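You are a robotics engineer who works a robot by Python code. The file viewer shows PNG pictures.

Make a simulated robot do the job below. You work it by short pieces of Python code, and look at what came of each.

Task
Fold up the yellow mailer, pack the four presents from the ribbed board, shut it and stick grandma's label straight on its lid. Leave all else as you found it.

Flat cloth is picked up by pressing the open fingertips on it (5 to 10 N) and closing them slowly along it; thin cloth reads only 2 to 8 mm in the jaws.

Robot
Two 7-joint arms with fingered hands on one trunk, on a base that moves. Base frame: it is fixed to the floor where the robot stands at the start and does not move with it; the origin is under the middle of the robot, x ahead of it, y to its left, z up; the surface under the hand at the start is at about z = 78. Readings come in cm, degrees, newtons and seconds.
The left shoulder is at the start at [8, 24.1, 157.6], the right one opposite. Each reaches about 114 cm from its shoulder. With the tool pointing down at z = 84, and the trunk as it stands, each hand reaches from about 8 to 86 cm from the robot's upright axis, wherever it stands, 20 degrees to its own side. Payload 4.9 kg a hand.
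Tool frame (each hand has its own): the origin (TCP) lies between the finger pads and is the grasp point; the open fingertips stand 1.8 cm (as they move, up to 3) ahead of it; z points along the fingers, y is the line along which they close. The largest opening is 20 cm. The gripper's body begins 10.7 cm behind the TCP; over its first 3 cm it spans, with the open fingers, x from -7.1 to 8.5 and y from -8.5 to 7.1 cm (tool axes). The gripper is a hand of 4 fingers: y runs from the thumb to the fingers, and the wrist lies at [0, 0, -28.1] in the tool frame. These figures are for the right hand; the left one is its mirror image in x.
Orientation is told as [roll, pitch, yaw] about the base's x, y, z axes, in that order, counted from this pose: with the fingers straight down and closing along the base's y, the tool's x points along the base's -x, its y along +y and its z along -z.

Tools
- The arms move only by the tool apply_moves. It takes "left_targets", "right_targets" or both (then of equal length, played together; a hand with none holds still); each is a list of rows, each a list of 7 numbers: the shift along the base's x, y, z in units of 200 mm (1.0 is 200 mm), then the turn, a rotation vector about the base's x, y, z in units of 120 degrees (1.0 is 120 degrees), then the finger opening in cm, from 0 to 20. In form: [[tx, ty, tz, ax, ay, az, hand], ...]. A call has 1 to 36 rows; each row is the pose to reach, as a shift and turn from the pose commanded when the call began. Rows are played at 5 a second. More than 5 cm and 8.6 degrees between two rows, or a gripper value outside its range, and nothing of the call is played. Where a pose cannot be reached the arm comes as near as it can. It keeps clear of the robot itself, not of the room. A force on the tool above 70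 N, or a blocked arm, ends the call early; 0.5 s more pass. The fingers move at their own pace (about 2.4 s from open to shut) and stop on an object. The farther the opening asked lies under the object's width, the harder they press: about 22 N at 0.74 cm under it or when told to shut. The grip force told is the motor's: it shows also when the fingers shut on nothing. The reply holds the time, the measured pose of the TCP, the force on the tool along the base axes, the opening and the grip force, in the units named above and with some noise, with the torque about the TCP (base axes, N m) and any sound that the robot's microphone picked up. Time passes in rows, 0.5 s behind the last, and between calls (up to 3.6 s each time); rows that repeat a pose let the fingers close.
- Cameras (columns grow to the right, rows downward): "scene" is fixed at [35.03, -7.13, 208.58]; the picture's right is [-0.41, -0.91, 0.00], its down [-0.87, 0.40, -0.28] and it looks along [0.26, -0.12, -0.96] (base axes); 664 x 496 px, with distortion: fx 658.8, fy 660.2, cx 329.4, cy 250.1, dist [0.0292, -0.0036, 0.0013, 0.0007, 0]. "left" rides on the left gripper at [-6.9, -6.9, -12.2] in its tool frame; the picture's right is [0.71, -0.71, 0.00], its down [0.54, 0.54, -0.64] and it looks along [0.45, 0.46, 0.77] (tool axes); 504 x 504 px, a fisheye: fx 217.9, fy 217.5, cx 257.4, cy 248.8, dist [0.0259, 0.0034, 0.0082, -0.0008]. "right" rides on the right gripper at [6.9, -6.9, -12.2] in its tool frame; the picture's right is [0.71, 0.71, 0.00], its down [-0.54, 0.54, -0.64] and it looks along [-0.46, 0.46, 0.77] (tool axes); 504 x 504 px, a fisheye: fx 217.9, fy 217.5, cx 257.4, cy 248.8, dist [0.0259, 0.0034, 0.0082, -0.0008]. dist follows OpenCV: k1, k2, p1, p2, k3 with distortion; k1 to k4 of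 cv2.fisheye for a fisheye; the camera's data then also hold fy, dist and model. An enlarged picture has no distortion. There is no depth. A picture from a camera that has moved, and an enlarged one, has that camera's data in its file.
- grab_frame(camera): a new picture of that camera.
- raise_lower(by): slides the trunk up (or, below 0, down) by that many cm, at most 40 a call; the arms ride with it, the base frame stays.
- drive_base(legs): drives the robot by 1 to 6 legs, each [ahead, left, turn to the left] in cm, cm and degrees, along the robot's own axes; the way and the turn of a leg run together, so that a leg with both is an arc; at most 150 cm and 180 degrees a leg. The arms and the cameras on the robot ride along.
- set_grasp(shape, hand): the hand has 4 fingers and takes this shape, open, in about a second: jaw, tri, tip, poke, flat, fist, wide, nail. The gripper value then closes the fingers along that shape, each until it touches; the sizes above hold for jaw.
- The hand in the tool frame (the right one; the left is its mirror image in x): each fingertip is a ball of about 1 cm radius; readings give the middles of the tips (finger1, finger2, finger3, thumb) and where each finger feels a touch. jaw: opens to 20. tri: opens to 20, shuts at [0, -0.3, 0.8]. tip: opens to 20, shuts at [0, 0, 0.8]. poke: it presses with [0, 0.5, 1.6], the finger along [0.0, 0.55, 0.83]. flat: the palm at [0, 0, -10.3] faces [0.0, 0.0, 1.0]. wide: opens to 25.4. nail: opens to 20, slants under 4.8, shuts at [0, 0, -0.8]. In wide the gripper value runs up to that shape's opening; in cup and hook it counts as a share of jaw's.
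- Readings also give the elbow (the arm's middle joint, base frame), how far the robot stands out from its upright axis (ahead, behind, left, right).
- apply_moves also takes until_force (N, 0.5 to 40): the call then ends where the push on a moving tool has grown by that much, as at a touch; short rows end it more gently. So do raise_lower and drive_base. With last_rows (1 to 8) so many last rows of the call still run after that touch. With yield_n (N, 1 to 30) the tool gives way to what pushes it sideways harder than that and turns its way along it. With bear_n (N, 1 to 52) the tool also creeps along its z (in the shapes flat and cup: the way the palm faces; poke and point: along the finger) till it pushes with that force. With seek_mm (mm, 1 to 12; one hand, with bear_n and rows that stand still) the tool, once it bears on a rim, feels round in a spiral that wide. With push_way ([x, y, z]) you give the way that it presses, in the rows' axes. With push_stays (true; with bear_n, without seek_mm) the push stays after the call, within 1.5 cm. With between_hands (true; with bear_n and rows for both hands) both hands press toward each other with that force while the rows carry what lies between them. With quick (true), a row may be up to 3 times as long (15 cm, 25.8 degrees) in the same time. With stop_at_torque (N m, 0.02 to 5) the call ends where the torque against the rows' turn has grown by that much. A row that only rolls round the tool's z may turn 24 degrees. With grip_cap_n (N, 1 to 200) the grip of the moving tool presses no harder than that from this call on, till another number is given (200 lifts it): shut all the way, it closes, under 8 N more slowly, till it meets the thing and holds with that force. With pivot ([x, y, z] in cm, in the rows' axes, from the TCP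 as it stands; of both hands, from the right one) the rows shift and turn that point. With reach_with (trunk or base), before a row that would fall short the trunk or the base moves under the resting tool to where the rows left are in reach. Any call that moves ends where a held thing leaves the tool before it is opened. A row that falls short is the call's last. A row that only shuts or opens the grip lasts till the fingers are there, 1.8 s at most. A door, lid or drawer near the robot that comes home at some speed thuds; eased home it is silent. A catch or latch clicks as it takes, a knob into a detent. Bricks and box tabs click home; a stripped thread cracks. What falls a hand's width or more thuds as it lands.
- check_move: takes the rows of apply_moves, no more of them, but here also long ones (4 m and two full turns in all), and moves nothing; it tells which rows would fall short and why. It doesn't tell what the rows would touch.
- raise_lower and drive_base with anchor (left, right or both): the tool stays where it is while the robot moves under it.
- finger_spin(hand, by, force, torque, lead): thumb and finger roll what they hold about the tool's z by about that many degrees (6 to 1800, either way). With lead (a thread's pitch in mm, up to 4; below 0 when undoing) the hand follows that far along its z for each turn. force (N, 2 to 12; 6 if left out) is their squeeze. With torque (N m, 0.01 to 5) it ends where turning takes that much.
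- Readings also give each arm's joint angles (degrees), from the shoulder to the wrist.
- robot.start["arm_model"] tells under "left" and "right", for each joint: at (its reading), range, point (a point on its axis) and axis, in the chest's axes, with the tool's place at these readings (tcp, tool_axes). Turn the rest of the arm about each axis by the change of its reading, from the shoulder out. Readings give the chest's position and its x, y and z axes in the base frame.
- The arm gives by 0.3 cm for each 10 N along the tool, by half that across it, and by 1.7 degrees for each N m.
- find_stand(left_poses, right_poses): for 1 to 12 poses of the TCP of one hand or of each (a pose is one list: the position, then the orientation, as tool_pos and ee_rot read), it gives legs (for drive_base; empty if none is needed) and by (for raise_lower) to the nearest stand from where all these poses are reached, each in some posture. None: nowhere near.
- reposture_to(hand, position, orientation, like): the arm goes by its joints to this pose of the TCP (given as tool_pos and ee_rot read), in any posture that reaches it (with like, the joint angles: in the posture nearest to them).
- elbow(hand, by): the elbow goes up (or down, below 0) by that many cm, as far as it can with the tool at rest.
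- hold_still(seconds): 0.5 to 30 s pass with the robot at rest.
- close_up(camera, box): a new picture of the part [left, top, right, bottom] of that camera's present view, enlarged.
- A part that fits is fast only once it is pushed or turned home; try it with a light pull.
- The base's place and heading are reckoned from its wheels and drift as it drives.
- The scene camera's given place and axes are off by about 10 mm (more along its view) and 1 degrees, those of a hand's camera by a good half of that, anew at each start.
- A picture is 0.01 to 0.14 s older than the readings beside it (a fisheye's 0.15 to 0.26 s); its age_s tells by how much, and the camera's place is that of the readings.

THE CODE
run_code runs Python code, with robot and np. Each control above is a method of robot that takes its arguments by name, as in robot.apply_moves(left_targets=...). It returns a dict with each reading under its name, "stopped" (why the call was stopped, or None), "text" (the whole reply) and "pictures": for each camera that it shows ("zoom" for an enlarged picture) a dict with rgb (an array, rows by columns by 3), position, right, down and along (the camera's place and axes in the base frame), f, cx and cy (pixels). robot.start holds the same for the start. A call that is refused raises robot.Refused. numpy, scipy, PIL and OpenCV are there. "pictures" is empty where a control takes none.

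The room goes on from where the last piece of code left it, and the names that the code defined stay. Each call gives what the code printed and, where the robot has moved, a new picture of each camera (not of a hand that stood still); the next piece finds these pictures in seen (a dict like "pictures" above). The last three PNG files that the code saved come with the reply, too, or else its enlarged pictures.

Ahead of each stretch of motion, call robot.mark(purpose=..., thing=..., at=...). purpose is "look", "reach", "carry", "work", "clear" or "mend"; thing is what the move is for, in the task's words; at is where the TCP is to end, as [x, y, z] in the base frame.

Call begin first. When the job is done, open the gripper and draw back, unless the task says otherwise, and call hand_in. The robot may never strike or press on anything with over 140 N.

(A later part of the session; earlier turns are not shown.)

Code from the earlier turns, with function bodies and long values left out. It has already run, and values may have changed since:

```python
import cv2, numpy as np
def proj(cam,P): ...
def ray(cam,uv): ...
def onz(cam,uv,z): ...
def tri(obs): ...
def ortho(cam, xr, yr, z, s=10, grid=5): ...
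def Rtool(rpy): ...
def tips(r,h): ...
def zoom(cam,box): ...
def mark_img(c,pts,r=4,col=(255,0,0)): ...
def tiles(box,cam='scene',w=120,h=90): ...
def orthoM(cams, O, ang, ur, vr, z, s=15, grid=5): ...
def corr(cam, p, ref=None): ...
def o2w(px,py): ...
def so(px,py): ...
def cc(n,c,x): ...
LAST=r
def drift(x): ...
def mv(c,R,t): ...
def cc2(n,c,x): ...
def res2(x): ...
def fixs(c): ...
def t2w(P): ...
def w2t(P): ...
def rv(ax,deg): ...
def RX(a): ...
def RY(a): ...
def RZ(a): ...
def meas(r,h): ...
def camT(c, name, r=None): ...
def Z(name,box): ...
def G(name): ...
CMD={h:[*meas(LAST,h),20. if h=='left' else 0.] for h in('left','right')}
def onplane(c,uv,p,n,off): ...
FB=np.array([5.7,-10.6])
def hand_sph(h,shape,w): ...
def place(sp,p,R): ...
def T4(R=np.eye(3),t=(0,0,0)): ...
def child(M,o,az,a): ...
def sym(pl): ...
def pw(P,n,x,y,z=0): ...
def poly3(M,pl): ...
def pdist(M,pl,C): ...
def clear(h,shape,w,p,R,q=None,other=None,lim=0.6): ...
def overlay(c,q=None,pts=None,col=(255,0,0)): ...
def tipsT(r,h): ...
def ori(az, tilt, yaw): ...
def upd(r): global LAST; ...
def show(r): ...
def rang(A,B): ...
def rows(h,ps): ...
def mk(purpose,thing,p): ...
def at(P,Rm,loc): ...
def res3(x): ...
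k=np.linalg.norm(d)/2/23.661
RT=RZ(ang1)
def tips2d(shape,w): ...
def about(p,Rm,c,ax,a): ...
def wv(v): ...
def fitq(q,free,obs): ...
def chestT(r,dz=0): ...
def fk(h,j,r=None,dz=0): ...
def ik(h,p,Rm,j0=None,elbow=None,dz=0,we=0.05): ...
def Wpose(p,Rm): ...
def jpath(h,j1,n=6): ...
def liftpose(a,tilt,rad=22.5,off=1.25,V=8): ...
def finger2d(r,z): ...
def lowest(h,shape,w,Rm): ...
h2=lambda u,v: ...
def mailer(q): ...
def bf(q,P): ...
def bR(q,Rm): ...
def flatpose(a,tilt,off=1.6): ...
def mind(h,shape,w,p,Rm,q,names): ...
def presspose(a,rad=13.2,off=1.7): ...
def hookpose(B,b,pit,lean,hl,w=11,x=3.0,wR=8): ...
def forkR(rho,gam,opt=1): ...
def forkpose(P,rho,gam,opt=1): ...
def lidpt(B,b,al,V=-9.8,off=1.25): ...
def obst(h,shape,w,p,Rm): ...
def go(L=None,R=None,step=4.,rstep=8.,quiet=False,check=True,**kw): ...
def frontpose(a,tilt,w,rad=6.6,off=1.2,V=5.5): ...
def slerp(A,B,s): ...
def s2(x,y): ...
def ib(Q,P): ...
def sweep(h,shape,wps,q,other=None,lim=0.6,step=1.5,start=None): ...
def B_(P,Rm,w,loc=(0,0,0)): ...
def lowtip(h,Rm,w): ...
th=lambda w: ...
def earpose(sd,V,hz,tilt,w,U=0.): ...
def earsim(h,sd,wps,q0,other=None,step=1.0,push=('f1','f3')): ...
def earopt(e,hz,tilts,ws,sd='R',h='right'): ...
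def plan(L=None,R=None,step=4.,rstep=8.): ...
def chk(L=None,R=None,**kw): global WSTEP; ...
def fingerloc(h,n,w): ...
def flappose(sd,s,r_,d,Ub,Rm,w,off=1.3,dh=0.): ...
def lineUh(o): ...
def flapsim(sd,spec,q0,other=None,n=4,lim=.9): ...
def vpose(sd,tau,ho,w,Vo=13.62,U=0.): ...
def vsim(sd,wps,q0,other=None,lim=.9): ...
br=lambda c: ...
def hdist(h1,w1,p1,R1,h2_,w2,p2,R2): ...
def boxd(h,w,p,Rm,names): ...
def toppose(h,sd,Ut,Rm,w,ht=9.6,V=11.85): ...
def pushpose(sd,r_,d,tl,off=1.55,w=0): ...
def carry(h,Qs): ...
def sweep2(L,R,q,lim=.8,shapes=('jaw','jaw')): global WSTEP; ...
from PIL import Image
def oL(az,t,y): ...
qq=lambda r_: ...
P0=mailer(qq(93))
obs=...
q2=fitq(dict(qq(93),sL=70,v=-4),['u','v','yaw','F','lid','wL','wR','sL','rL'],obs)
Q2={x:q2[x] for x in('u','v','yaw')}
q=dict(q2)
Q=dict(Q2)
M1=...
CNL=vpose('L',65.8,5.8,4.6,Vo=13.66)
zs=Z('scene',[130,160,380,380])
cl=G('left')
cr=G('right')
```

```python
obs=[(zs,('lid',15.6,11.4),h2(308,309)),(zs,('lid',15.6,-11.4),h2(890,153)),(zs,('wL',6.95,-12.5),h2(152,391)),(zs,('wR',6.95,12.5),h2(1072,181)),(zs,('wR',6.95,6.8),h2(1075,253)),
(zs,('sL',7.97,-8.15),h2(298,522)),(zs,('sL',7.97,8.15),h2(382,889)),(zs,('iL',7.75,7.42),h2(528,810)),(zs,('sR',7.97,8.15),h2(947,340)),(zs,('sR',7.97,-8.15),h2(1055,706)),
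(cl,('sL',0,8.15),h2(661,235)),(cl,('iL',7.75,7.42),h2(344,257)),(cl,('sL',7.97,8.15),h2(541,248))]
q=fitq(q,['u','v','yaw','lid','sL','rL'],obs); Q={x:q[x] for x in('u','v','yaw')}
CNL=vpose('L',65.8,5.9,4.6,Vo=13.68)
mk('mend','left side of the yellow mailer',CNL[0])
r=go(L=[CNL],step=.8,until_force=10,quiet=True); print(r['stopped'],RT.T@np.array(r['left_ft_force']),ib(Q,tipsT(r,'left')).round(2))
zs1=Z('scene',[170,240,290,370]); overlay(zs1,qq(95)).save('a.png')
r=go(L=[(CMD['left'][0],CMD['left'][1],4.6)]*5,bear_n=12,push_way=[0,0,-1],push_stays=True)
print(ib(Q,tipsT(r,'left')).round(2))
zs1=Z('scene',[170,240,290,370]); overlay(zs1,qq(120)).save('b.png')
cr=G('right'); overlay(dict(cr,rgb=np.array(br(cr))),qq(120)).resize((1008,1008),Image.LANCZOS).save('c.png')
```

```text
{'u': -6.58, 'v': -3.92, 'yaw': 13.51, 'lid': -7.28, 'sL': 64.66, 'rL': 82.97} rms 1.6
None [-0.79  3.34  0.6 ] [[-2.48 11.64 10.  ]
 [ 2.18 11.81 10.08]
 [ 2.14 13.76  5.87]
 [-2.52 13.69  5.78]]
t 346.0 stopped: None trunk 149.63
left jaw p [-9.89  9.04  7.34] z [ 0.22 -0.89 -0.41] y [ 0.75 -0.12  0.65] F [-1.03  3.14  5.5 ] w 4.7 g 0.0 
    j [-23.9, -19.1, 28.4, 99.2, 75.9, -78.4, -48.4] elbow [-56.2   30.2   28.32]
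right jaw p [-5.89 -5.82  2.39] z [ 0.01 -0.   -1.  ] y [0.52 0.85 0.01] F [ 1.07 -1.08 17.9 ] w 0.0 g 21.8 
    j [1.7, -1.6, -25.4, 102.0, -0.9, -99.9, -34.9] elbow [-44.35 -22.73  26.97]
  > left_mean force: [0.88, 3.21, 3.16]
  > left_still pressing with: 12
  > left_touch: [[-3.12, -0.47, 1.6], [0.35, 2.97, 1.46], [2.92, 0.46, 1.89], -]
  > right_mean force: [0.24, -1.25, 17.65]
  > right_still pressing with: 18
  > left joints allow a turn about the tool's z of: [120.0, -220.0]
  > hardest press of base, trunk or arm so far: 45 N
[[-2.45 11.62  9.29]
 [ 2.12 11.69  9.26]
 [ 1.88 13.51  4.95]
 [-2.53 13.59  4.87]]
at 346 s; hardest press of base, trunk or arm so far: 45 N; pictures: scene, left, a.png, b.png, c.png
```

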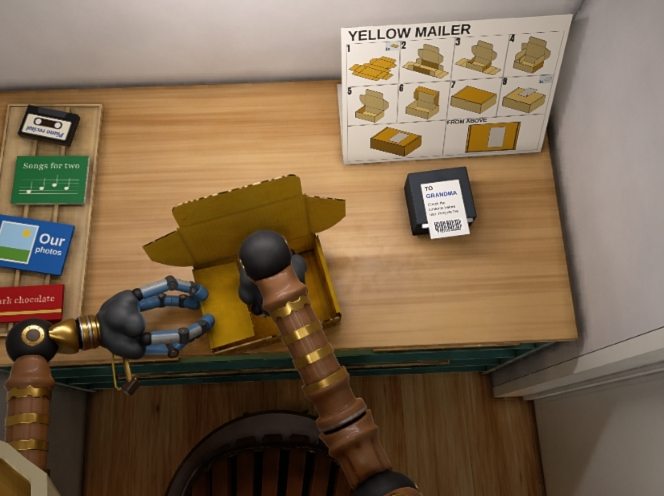

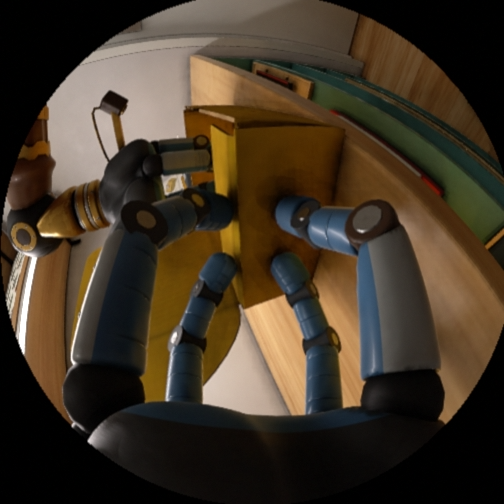

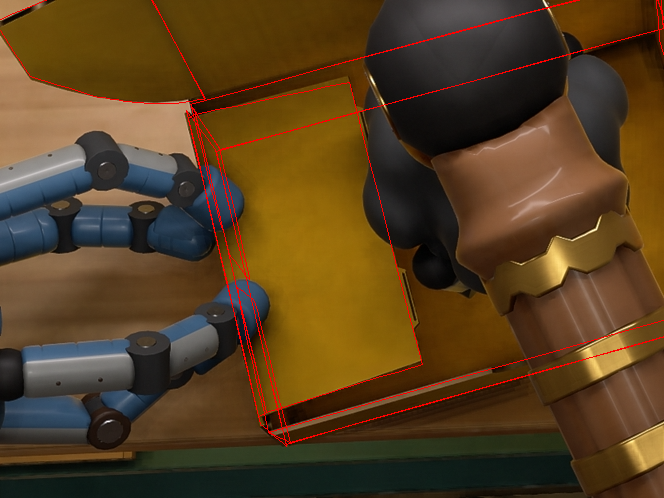

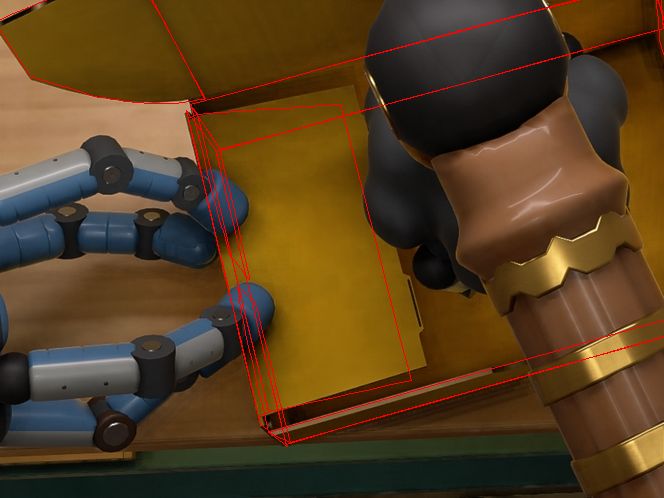

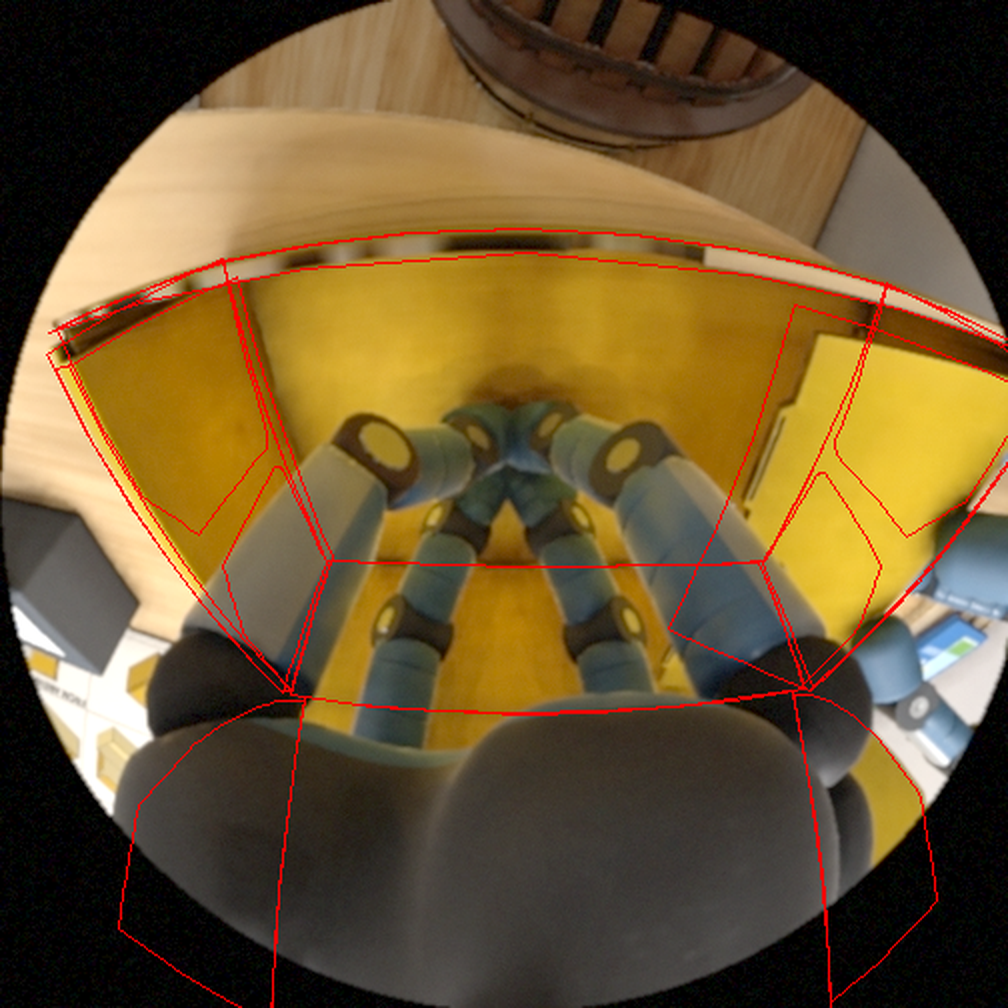

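```python
up=B_([0,-1.9,6],ori(90,4,-45),0,(0,0,.8)); mid=B_([0,0.3,10],ori(90,16,-45),0,(0,0,.8)); P0_=pushpose('L',97,5.4,28,off=2.9)
mk('reach','left inner panel of the yellow mailer',P0_[0])
r=go(R=[up,mid,P0_],step=3)
print(ib(Q,tipsT(r,'left')).round(2)); print(ib(Q,tipsT(r,'right')).round(2))
zs1=Z('scene',[170,220,330,370]); overlay(zs1,qq(105)).save('b.png')
cl=G('left'); overlay(dict(cl,rgb=np.array(br(cl))),qq(105)).resize((1008,1008),Image.LANCZOS).save('c.png')
```

```text
t 347.7 stopped: None trunk 149.68
left jaw p [-9.78  9.09  7.02] z [ 0.22 -0.89 -0.4 ] y [ 0.75 -0.11  0.65] F [-1.28  1.86 11.6 ] w 4.61 g 0.0 
    j [-23.7, -19.1, 28.3, 98.7, 76.4, -78.3, -49.2] elbow [-56.2   30.2   28.32]
right jaw p [-8.03  1.5  10.94] z [-0.12  0.45 -0.88] y [0.53 0.78 0.33] F [ 0.31 -0.52 -0.2 ] w 0.0 g 21.9 
    j [4.9, -1.3, -21.7, 109.3, 28.5, -104.7, -34.0] elbow [-43.96 -23.15  26.72]
  > left_still pressing with: 12
  > left_touch: [[-2.89, -0.33, 1.21], [0.32, 2.92, 1.33], [3.19, 0.56, 2.01], -]
  > right joints allow a turn about the tool's z of: [200.0, -130.0]
  > hardest press of base, trunk or arm so far: 45 N
[[-2.32 11.65  8.99]
 [ 2.27 11.66  8.9 ]
 [ 2.26 13.52  4.6 ]
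 [-2.4  13.59  4.55]]
[[-0.82  6.6  10.39]
 [ 0.54  6.46 10.37]
 [ 0.43  5.33  9.73]
 [-0.9   5.32  9.76]]
at 348 s; hardest press of base, trunk or arm so far: 45 N; pictures: scene, right, b.png, c.png
```

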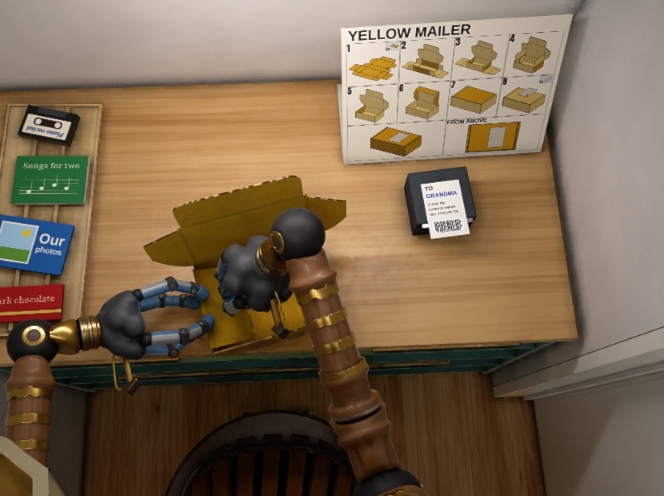

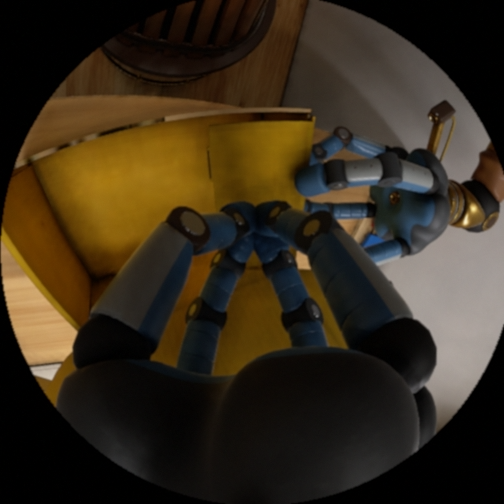

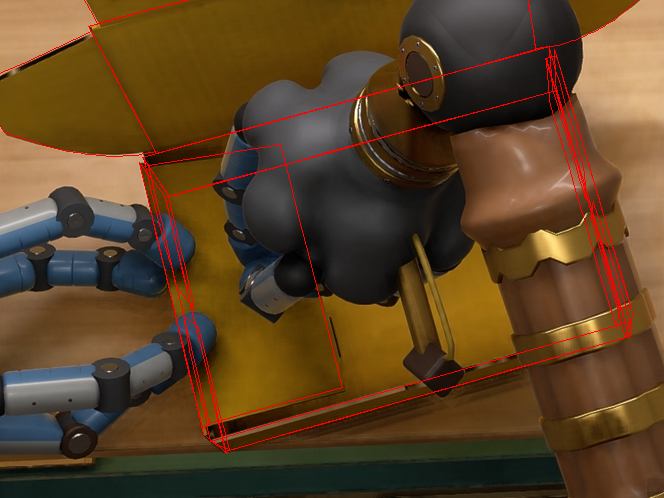

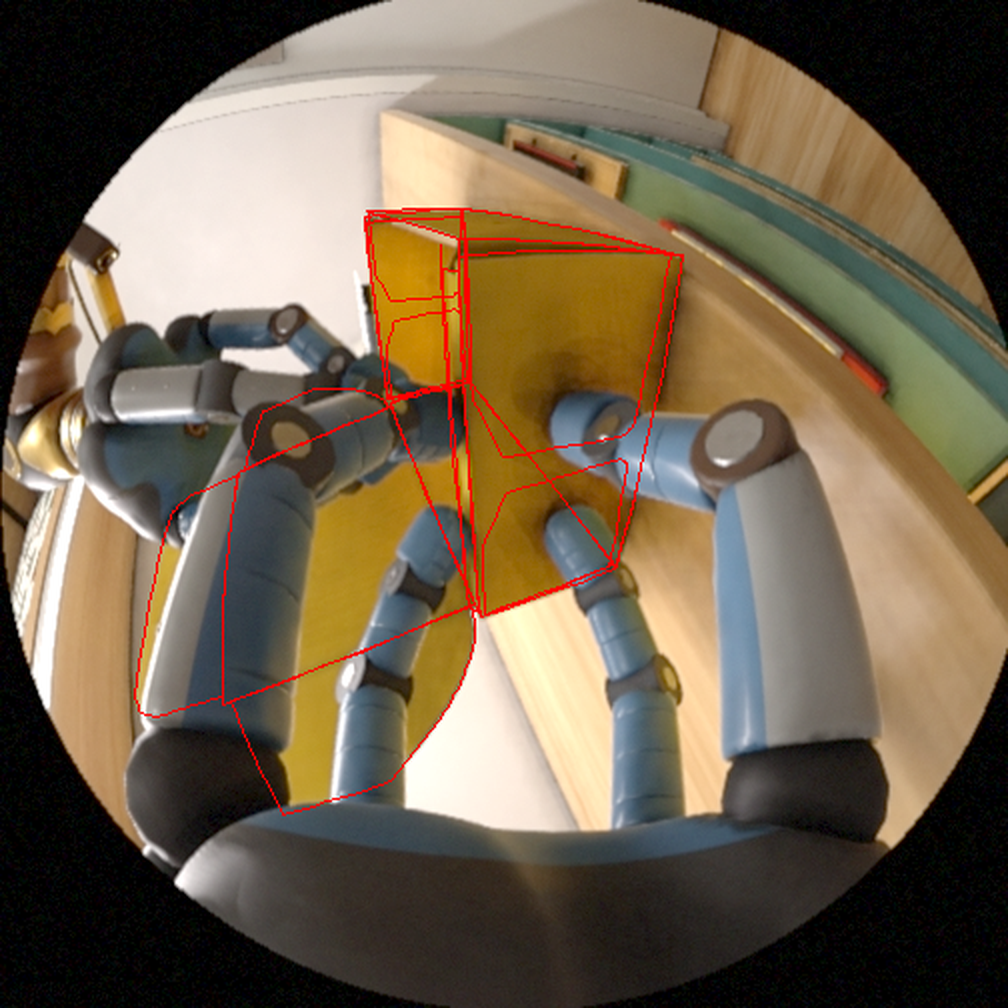

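```python
PP2=[pushpose('L',108,5.6,34),pushpose('L',122,5.8,40),pushpose('L',137,6.0,44),pushpose('L',153,6.5,47)]
mk('work','left inner panel of the yellow mailer',PP2[-1][0])
r=go(R=PP2,step=1.2,until_force=12)
print(ib(Q,tipsT(r,'left')).round(2)); print(ib(Q,tipsT(r,'right')).round(2))
zs1=Z('scene',[170,220,330,370]); overlay(zs1,qq(153)).save('b.png')
cr=G('right'); overlay(dict(cr,rgb=np.array(br(cr))),qq(153)).resize((1008,1008),Image.LANCZOS).save('c.png')
```

```text
t 351.2 stopped: None trunk 149.68
left jaw p [-9.76  9.07  6.99] z [ 0.22 -0.89 -0.41] y [ 0.75 -0.11  0.65] F [-0.88  2.77 11.5 ] w 4.67 g 0.1 
    j [-23.8, -19.1, 28.2, 98.9, 76.0, -78.1, -48.7] elbow [-56.05  30.11  28.3 ]
right jaw p [-8.37  2.86  3.7 ] z [-0.18  0.71 -0.68] y [0.58 0.63 0.52] F [-0.1  -1.11  1.5 ] w 0.0 g 21.8 
    j [8.9, -2.4, -17.3, 92.4, 46.5, -94.0, -48.2] elbow [-44.42 -23.29  26.95]
  > left_still pressing with: 12
  > left_touch: [[-2.8, -0.52, 1.01], [0.52, 2.71, 0.99], [3.06, 0.45, 1.85], -]
  > right joints allow a turn about the tool's z of: [220.0, -120.0]
  > hardest press of base, trunk or arm so far: 45 N
[[-2.38 11.74  8.76]
 [ 2.23 11.74  8.8 ]
 [ 2.26 13.62  4.57]
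 [-2.39 13.57  4.52]]
[[-0.84  8.13  3.51]
 [ 0.52  8.    3.44]
 [ 0.41  7.14  2.46]
 [-0.93  7.13  2.5 ]]
at 351 s; hardest press of base, trunk or arm so far: 45 N; pictures: scene, right, b.png, c.png
```

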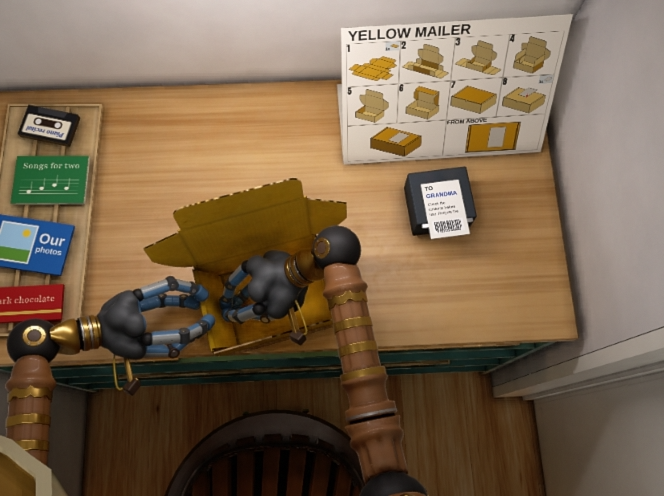

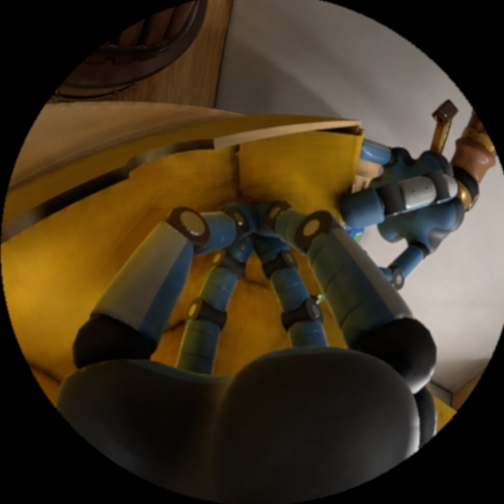

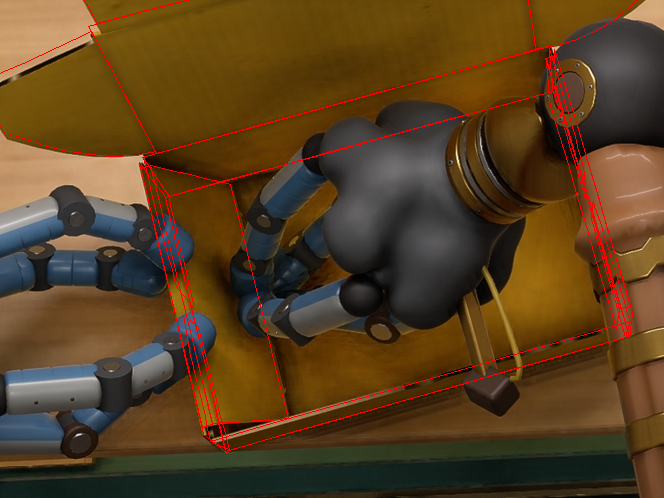

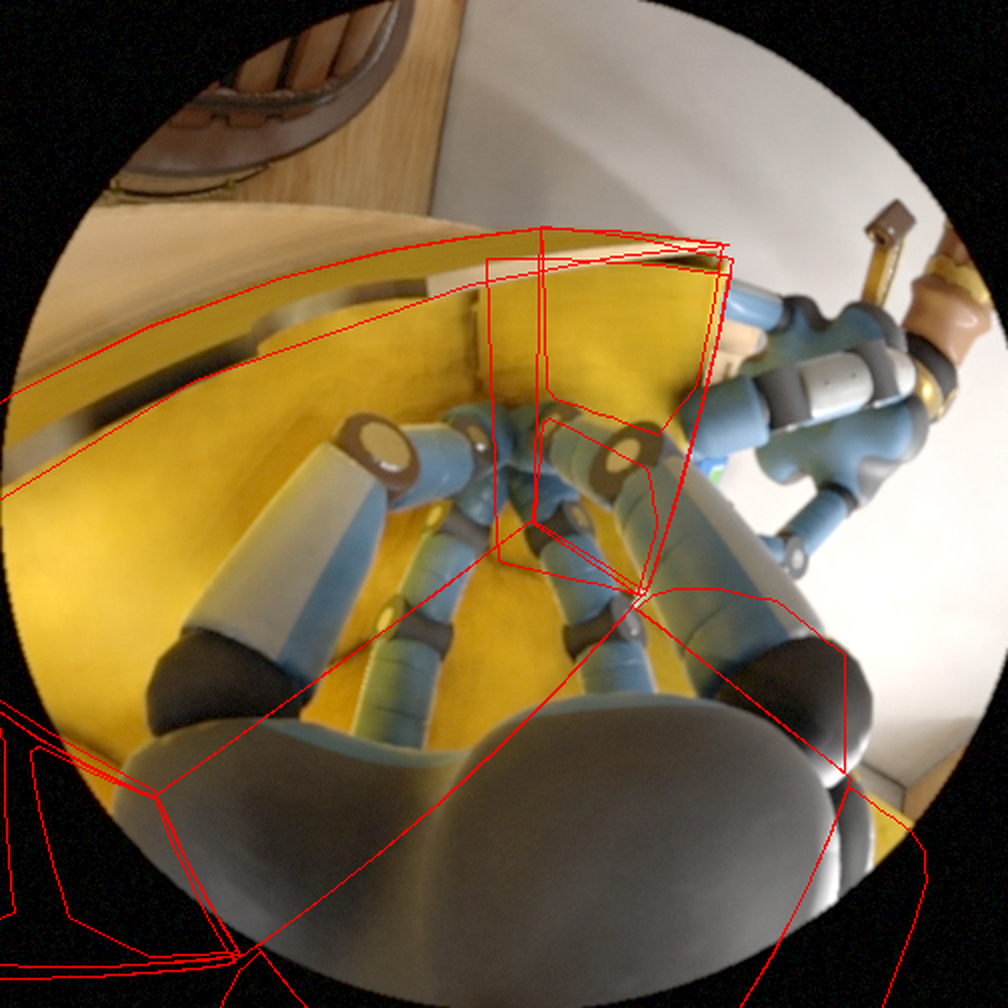

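```python
CNL2=vpose('L',65.8,5.55,4.6,Vo=13.62)
mk('work','left inner panel of the yellow mailer',CNL2[0])
r=go(L=[CNL2],step=1.5,quiet=True)
print(ib(Q,tipsT(r,'left')).round(2),RT.T@np.array(r['left_ft_force']),RT.T@np.array(r['right_ft_force']))
PP3=[pushpose('L',160,6.75,48),pushpose('L',179,5.85,50),pushpose('L',183,5.7,50)]
mk('work','left inner panel of the yellow mailer',PP3[-1][0])
r=go(R=PP3,step=.5,until_force=28)
print(ib(Q,tipsT(r,'left')).round(2)); print(ib(Q,tipsT(r,'right')).round(2))
zs1=Z('scene',[170,220,330,370]); overlay(zs1,qq(180)).save('b.png'); Image.fromarray(zs1['rgb']).save('a.png')
cr=G('right'); overlay(dict(cr,rgb=np.array(br(cr))),qq(180)).resize((1008,1008),Image.LANCZOS).save('c.png')
```

```text
[[-2.22 12.55  8.85]
 [ 2.35 12.36  8.93]
 [ 2.39 13.65  5.32]
 [-2.33 13.85  5.21]] [ 0.77  1.59 -0.3 ] [-0.23 -2.13  0.8 ]
t 354.1 stopped: None trunk 149.71
left jaw p [-9.98 10.1   7.8 ] z [ 0.21 -0.88 -0.43] y [ 0.76 -0.13  0.64] F [-4.42 19.01  3.8 ] w 4.64 g 0.0 
    j [-23.7, -19.4, 29.2, 100.9, 74.7, -79.7, -46.7] elbow [-56.34  30.36  28.14]
right jaw p [-8.46  4.87  3.05] z [-0.17  0.74 -0.65] y [0.58 0.61 0.54] F [  5.49 -19.01   0.5 ] w 0.0 g 21.5 
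    j [8.0, -2.4, -18.2, 90.5, 48.5, -90.7, -48.4] elbow [-44.35 -23.16  27.  ]
  > left_touch: [-, -, [3.03, 0.27, 1.86], [-0.54, -3.45, 1.88]]
  > right joints allow a turn about the tool's z of: [220.0, -120.0]
  > hardest press of base, trunk or arm so far: 45 N
[[-2.22 12.68  9.5 ]
 [ 2.4  12.71  9.49]
 [ 2.09 14.72  5.39]
 [-2.39 14.69  5.35]]
[[-0.42  9.88  2.89]
 [ 0.9   9.82  2.86]
 [ 0.69  9.07  1.79]
 [-0.62  9.04  1.78]]
at 354 s; hardest press of base, trunk or arm so far: 45 N; pictures: scene, right, left, b.png, a.png, c.png
```

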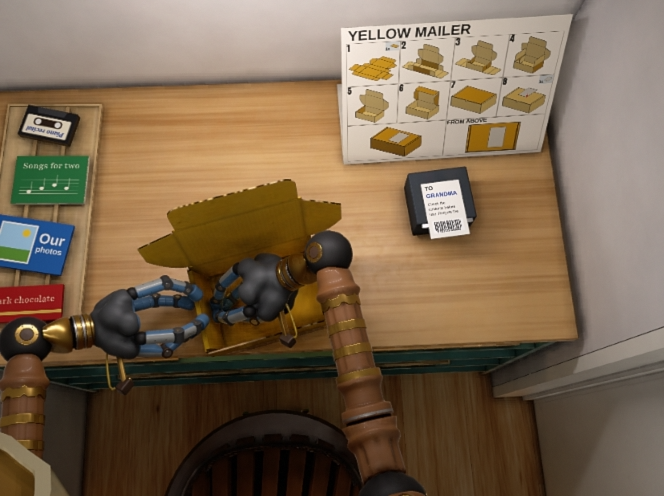

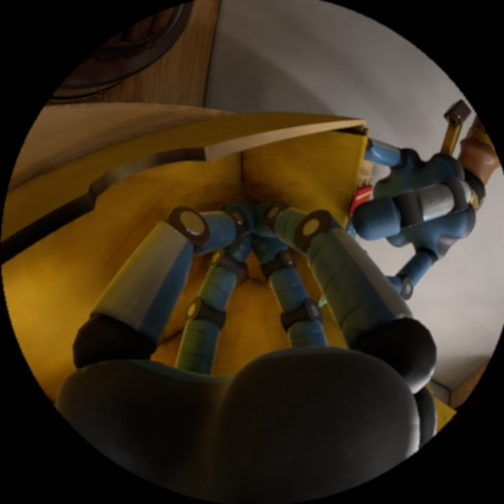

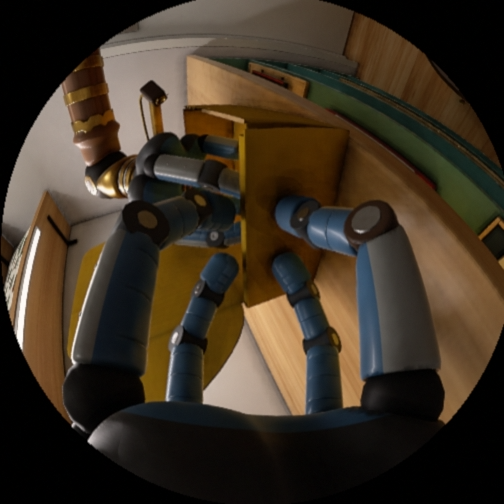

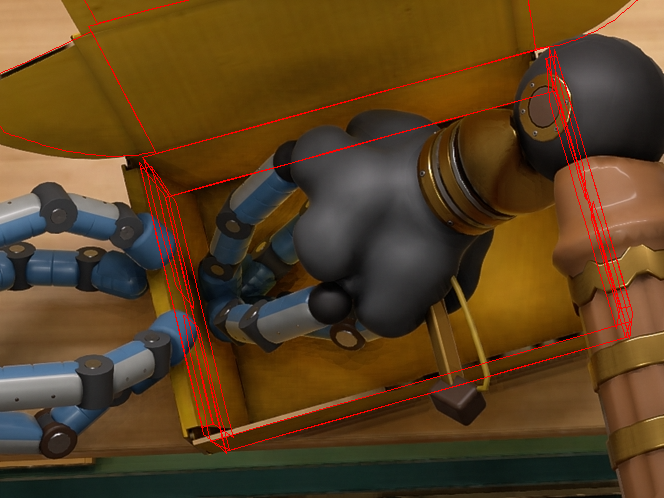

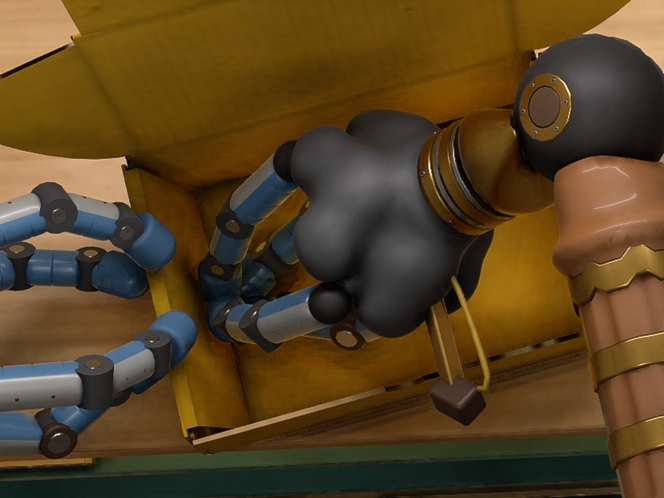

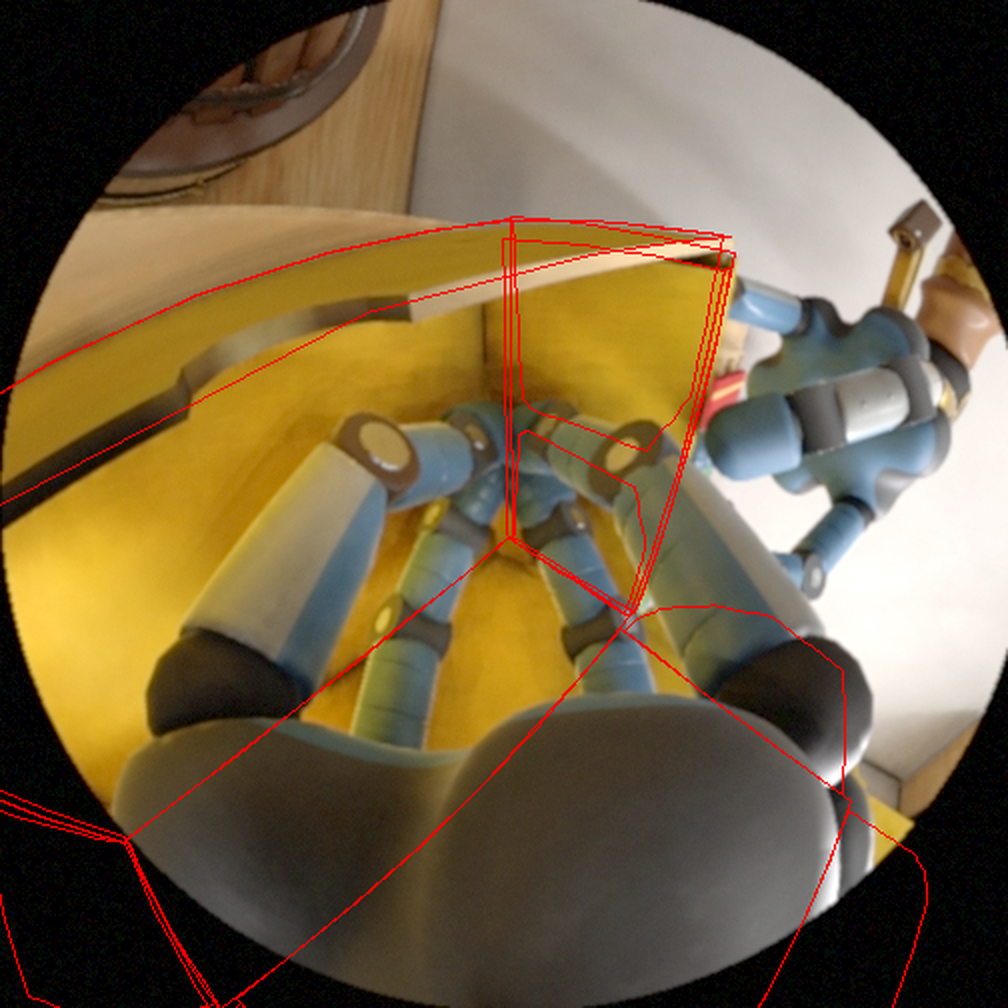

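```python
p,Rm,w=CMD['right']; tgt=p+RZ(Q['yaw'])@[0,1.3,.9]
mk('work','left inner panel of the yellow mailer',tgt)
r=go(R=[(tgt,Rm,0)],step=.35,until_force=15)
print(ib(Q,tipsT(r,'left')).round(2)); print(ib(Q,tipsT(r,'right')).round(2))
zs1=Z('scene',[170,220,330,370]); Image.fromarray(zs1['rgb']).save('a.png')
cr=G('right'); br(cr).resize((1008,1008),Image.LANCZOS).save('c.png')
```

```text
t 355.9 stopped: None trunk 149.71
left jaw p [-10.06   9.86   7.85] z [ 0.21 -0.88 -0.42] y [ 0.76 -0.12  0.64] F [-4.07 16.78  5.8 ] w 4.56 g 0.1 
    j [-23.8, -19.3, 29.2, 100.7, 74.9, -79.9, -47.0] elbow [-56.37  30.45  28.34]
right jaw p [-8.95  6.29  3.81] z [-0.17  0.74 -0.65] y [0.58 0.61 0.54] F [  4.22 -17.15  -4.7 ] w 0.0 g 22.4 
    j [7.1, -2.5, -19.1, 91.7, 48.5, -90.0, -46.5] elbow [-44.61 -23.33  26.81]
  > left_touch: [[-2.72, -0.48, 1.16], [0.49, 2.72, 1.31], [3.1, 0.68, 1.87], [-0.68, -3.48, 1.9]]
  > right joints allow a turn about the tool's z of: [220.0, -120.0]
  > heard: click, click
  > hardest press of base, trunk or arm so far: 45 N
[[-2.5  12.48  9.59]
 [ 2.1  12.46  9.71]
 [ 2.21 14.44  5.46]
 [-2.52 14.47  5.4 ]]
[[-0.57 11.38  3.65]
 [ 0.76 11.31  3.62]
 [ 0.55 10.57  2.55]
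 [-0.77 10.54  2.55]]
at 356 s; hardest press of base, trunk or arm so far: 45 N; pictures: scene, right, a.png, c.png
```

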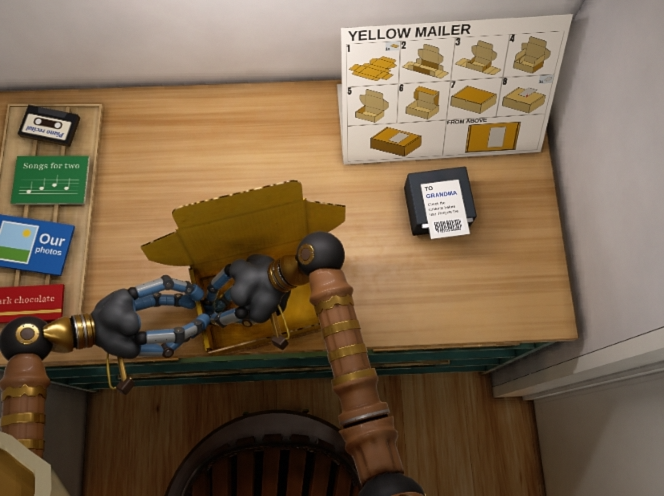

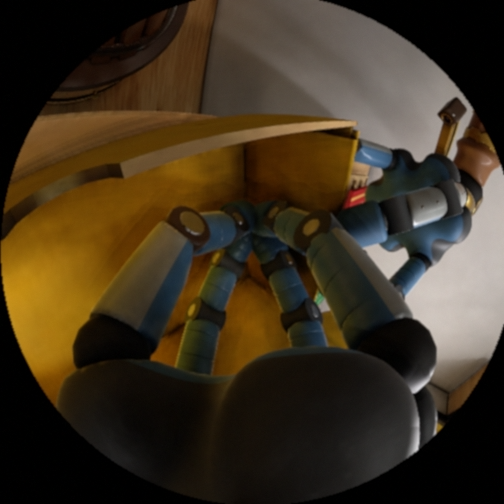

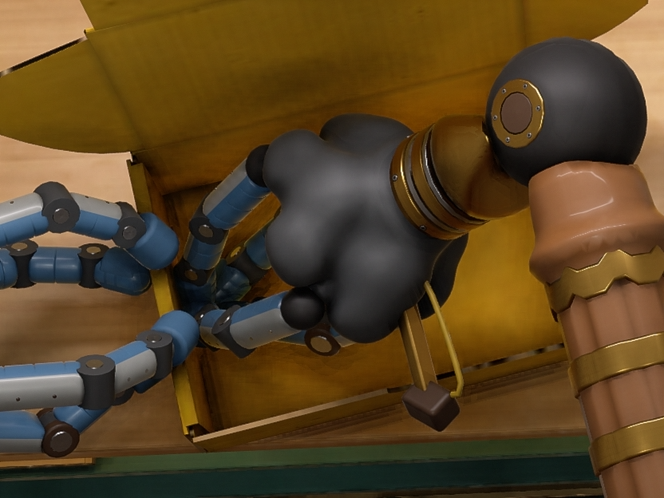

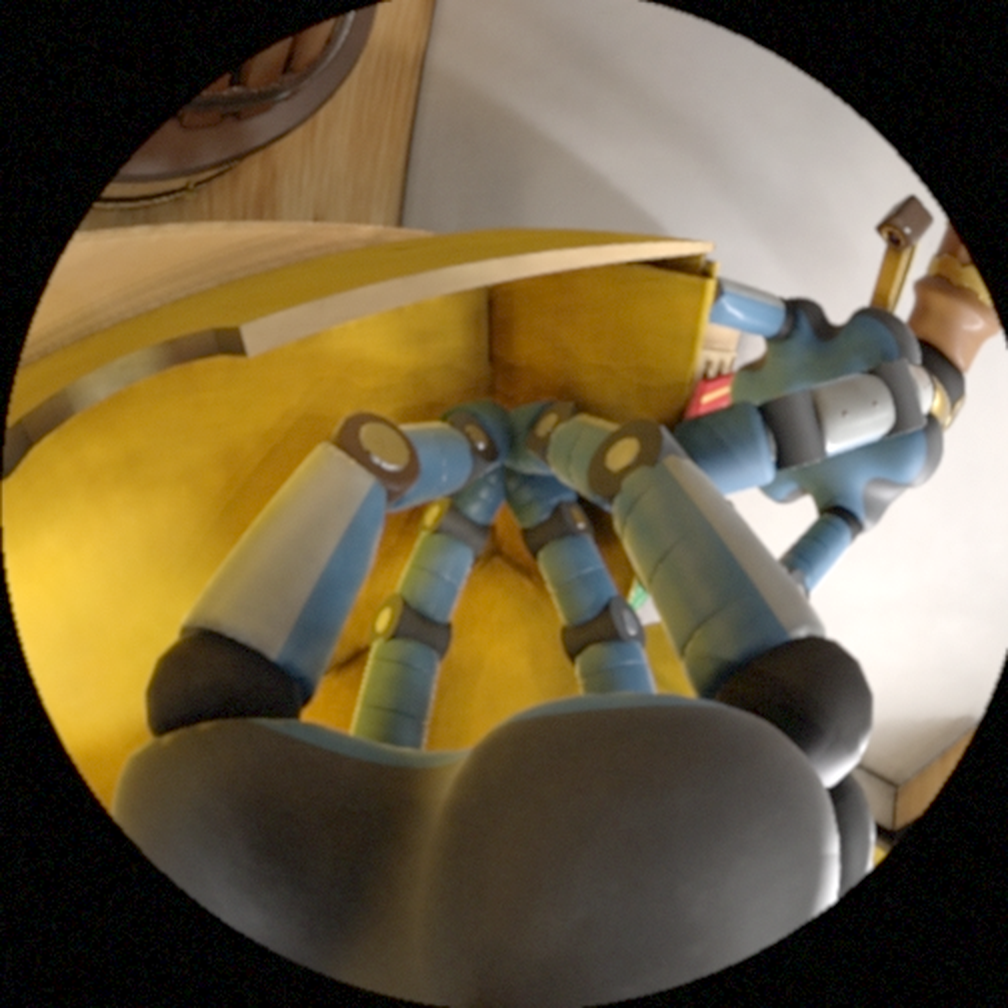

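```python
zA=Z('scene',[0,90,120,220]); zB=Z('scene',[0,205,110,345])
Image.fromarray(zA['rgb']).resize((1328,996),Image.LANCZOS).save('a.png'); Image.fromarray(zB['rgb']).resize((1328,996),Image.LANCZOS).save('b.png')
cs=G('scene'); ortho(cs,(-18,42),(22,60),2.8,s=17).save('c.png'); print(cs['position'])
print(FB)
```

```text
[-34.87 -14.16 129.22]
[  5.7 -10.6]
at 356 s; hardest press of base, trunk or arm so far: 45 N; pictures: a.png, b.png, c.png
```

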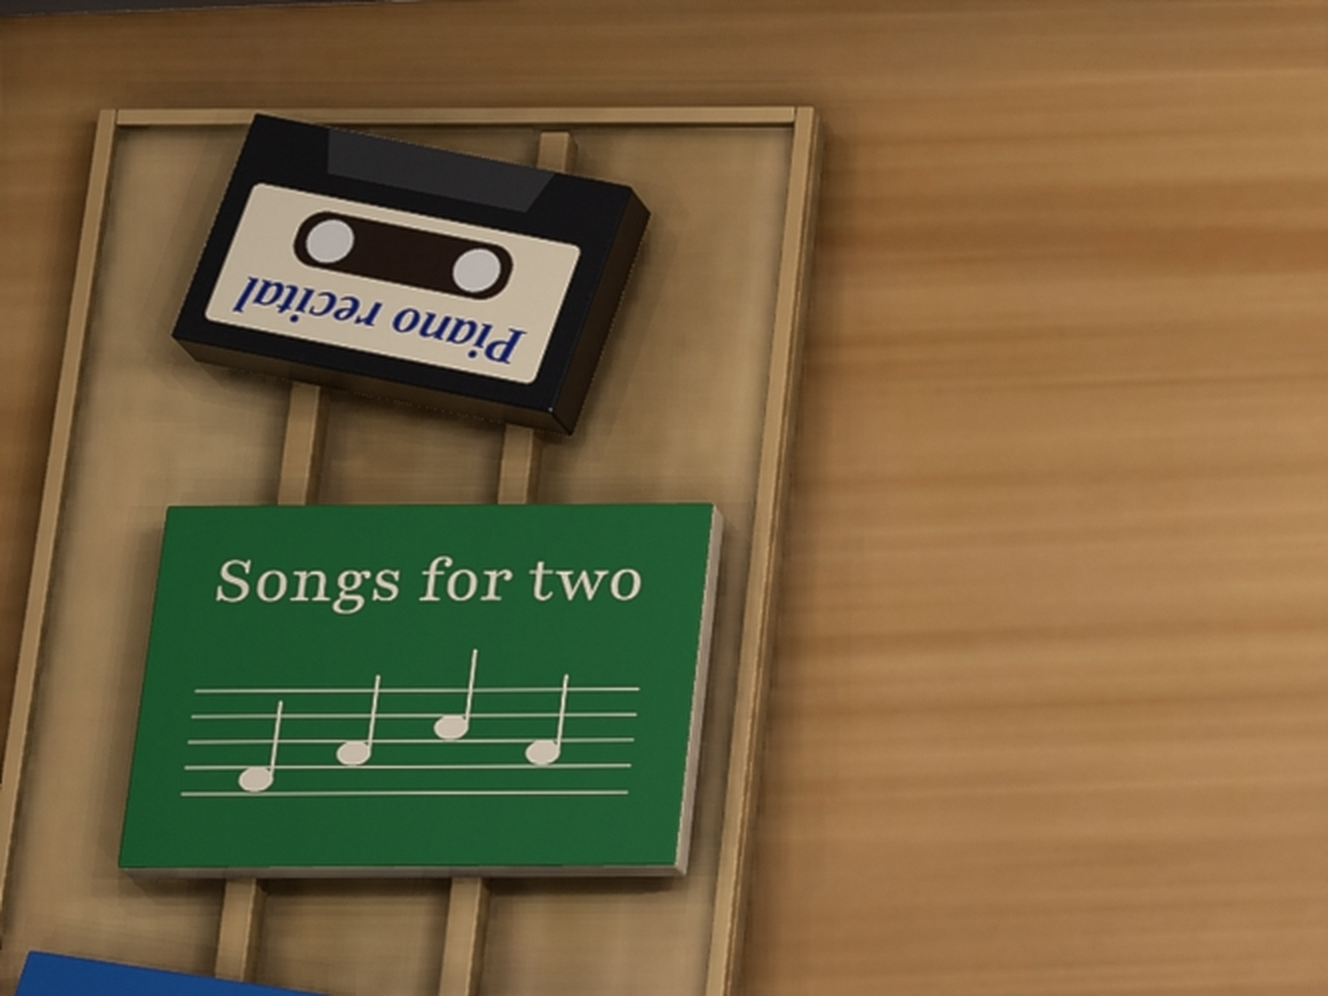

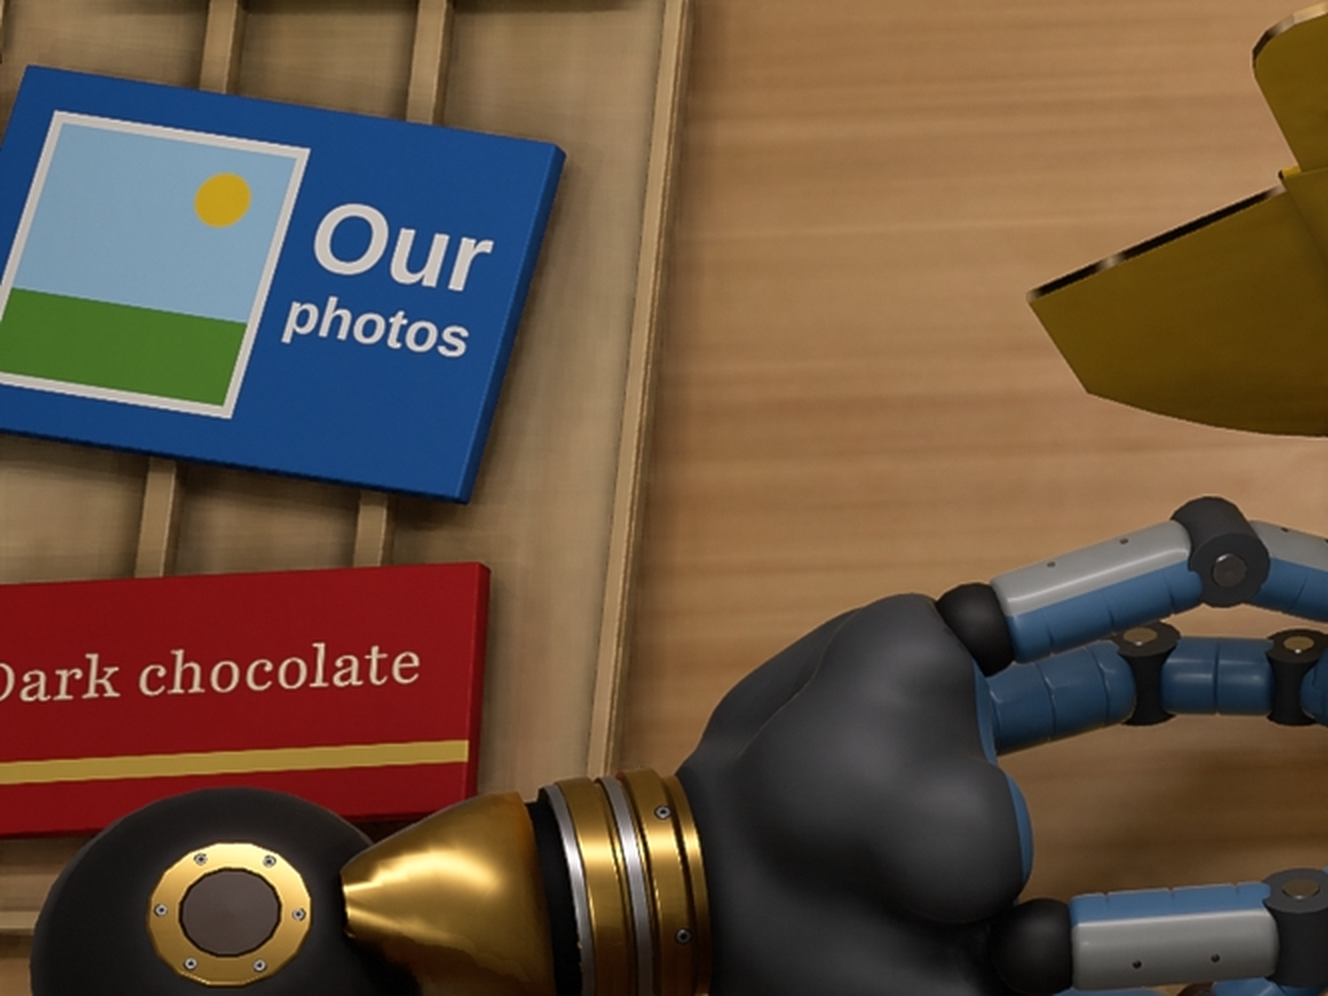

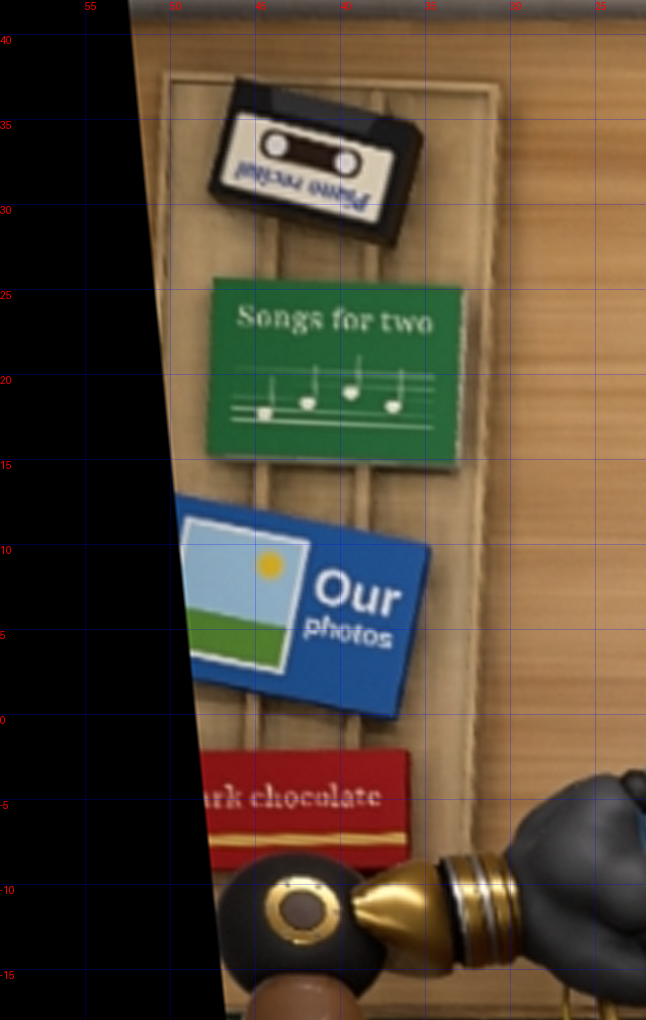

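```python
q.update(sL=90,rL=180,eFL=90,eBL=90)
zs=Z('scene',[130,160,380,380]); overlay(zs,q).resize((1328,996),Image.LANCZOS).save('a.png')
Qm=dict(u=Q['u']+3,v=Q['v']+.3,yaw=8); Qn=dict(u=2.0,v=-3.2,yaw=0)
CL=carry('left',[Qm,Qn]); CR=carry('right',[Qm,Qn])
chk(L=CL,R=CR)
for h,C_ in(('left',CL),('right',CR)):
    print(h,C_[-1][0].round(1),ik(h,C_[-1][0],C_[-1][1]),obst(h,'jaw',C_[-1][2],*C_[-1][:2]))
print([ (kk,LAST[kk]) for kk in LAST if 'stand' in kk or 'trunk' in kk or 'robot' in kk])
```

```text
every row is in reach
left [ 1.8 10.5  7.7] (array([ -12.14,    8.02,   30.22,   76.88,   58.43, -103.18,  -57.87]), np.float64(0.00021937597517383476), array([-36.91,  24.11,  27.98])) {'disp': 41.3, 'label': 43.4, 'card': 34.4}
right [2.1 7.7 3.8] (array([  4.73,   6.27, -18.95,  81.78,  50.85, -77.49, -37.36]), np.float64(5.065111182811682e-05), array([-38.04, -23.44,  27.8 ])) {'disp': 19.4, 'label': 20.9, 'card': 22.4}
[('trunk travel left (down, up)', [-51.5, 32.5]), ('robot x, y, heading', [21.14, 13.27, -21.5]), ('stands out', [55.5, 30.0, 40.8, 32.7]), ('hardest press of base, trunk or arm so far', '45 N')]
at 356 s; hardest press of base, trunk or arm so far: 45 N; pictures: scene, a.png
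```

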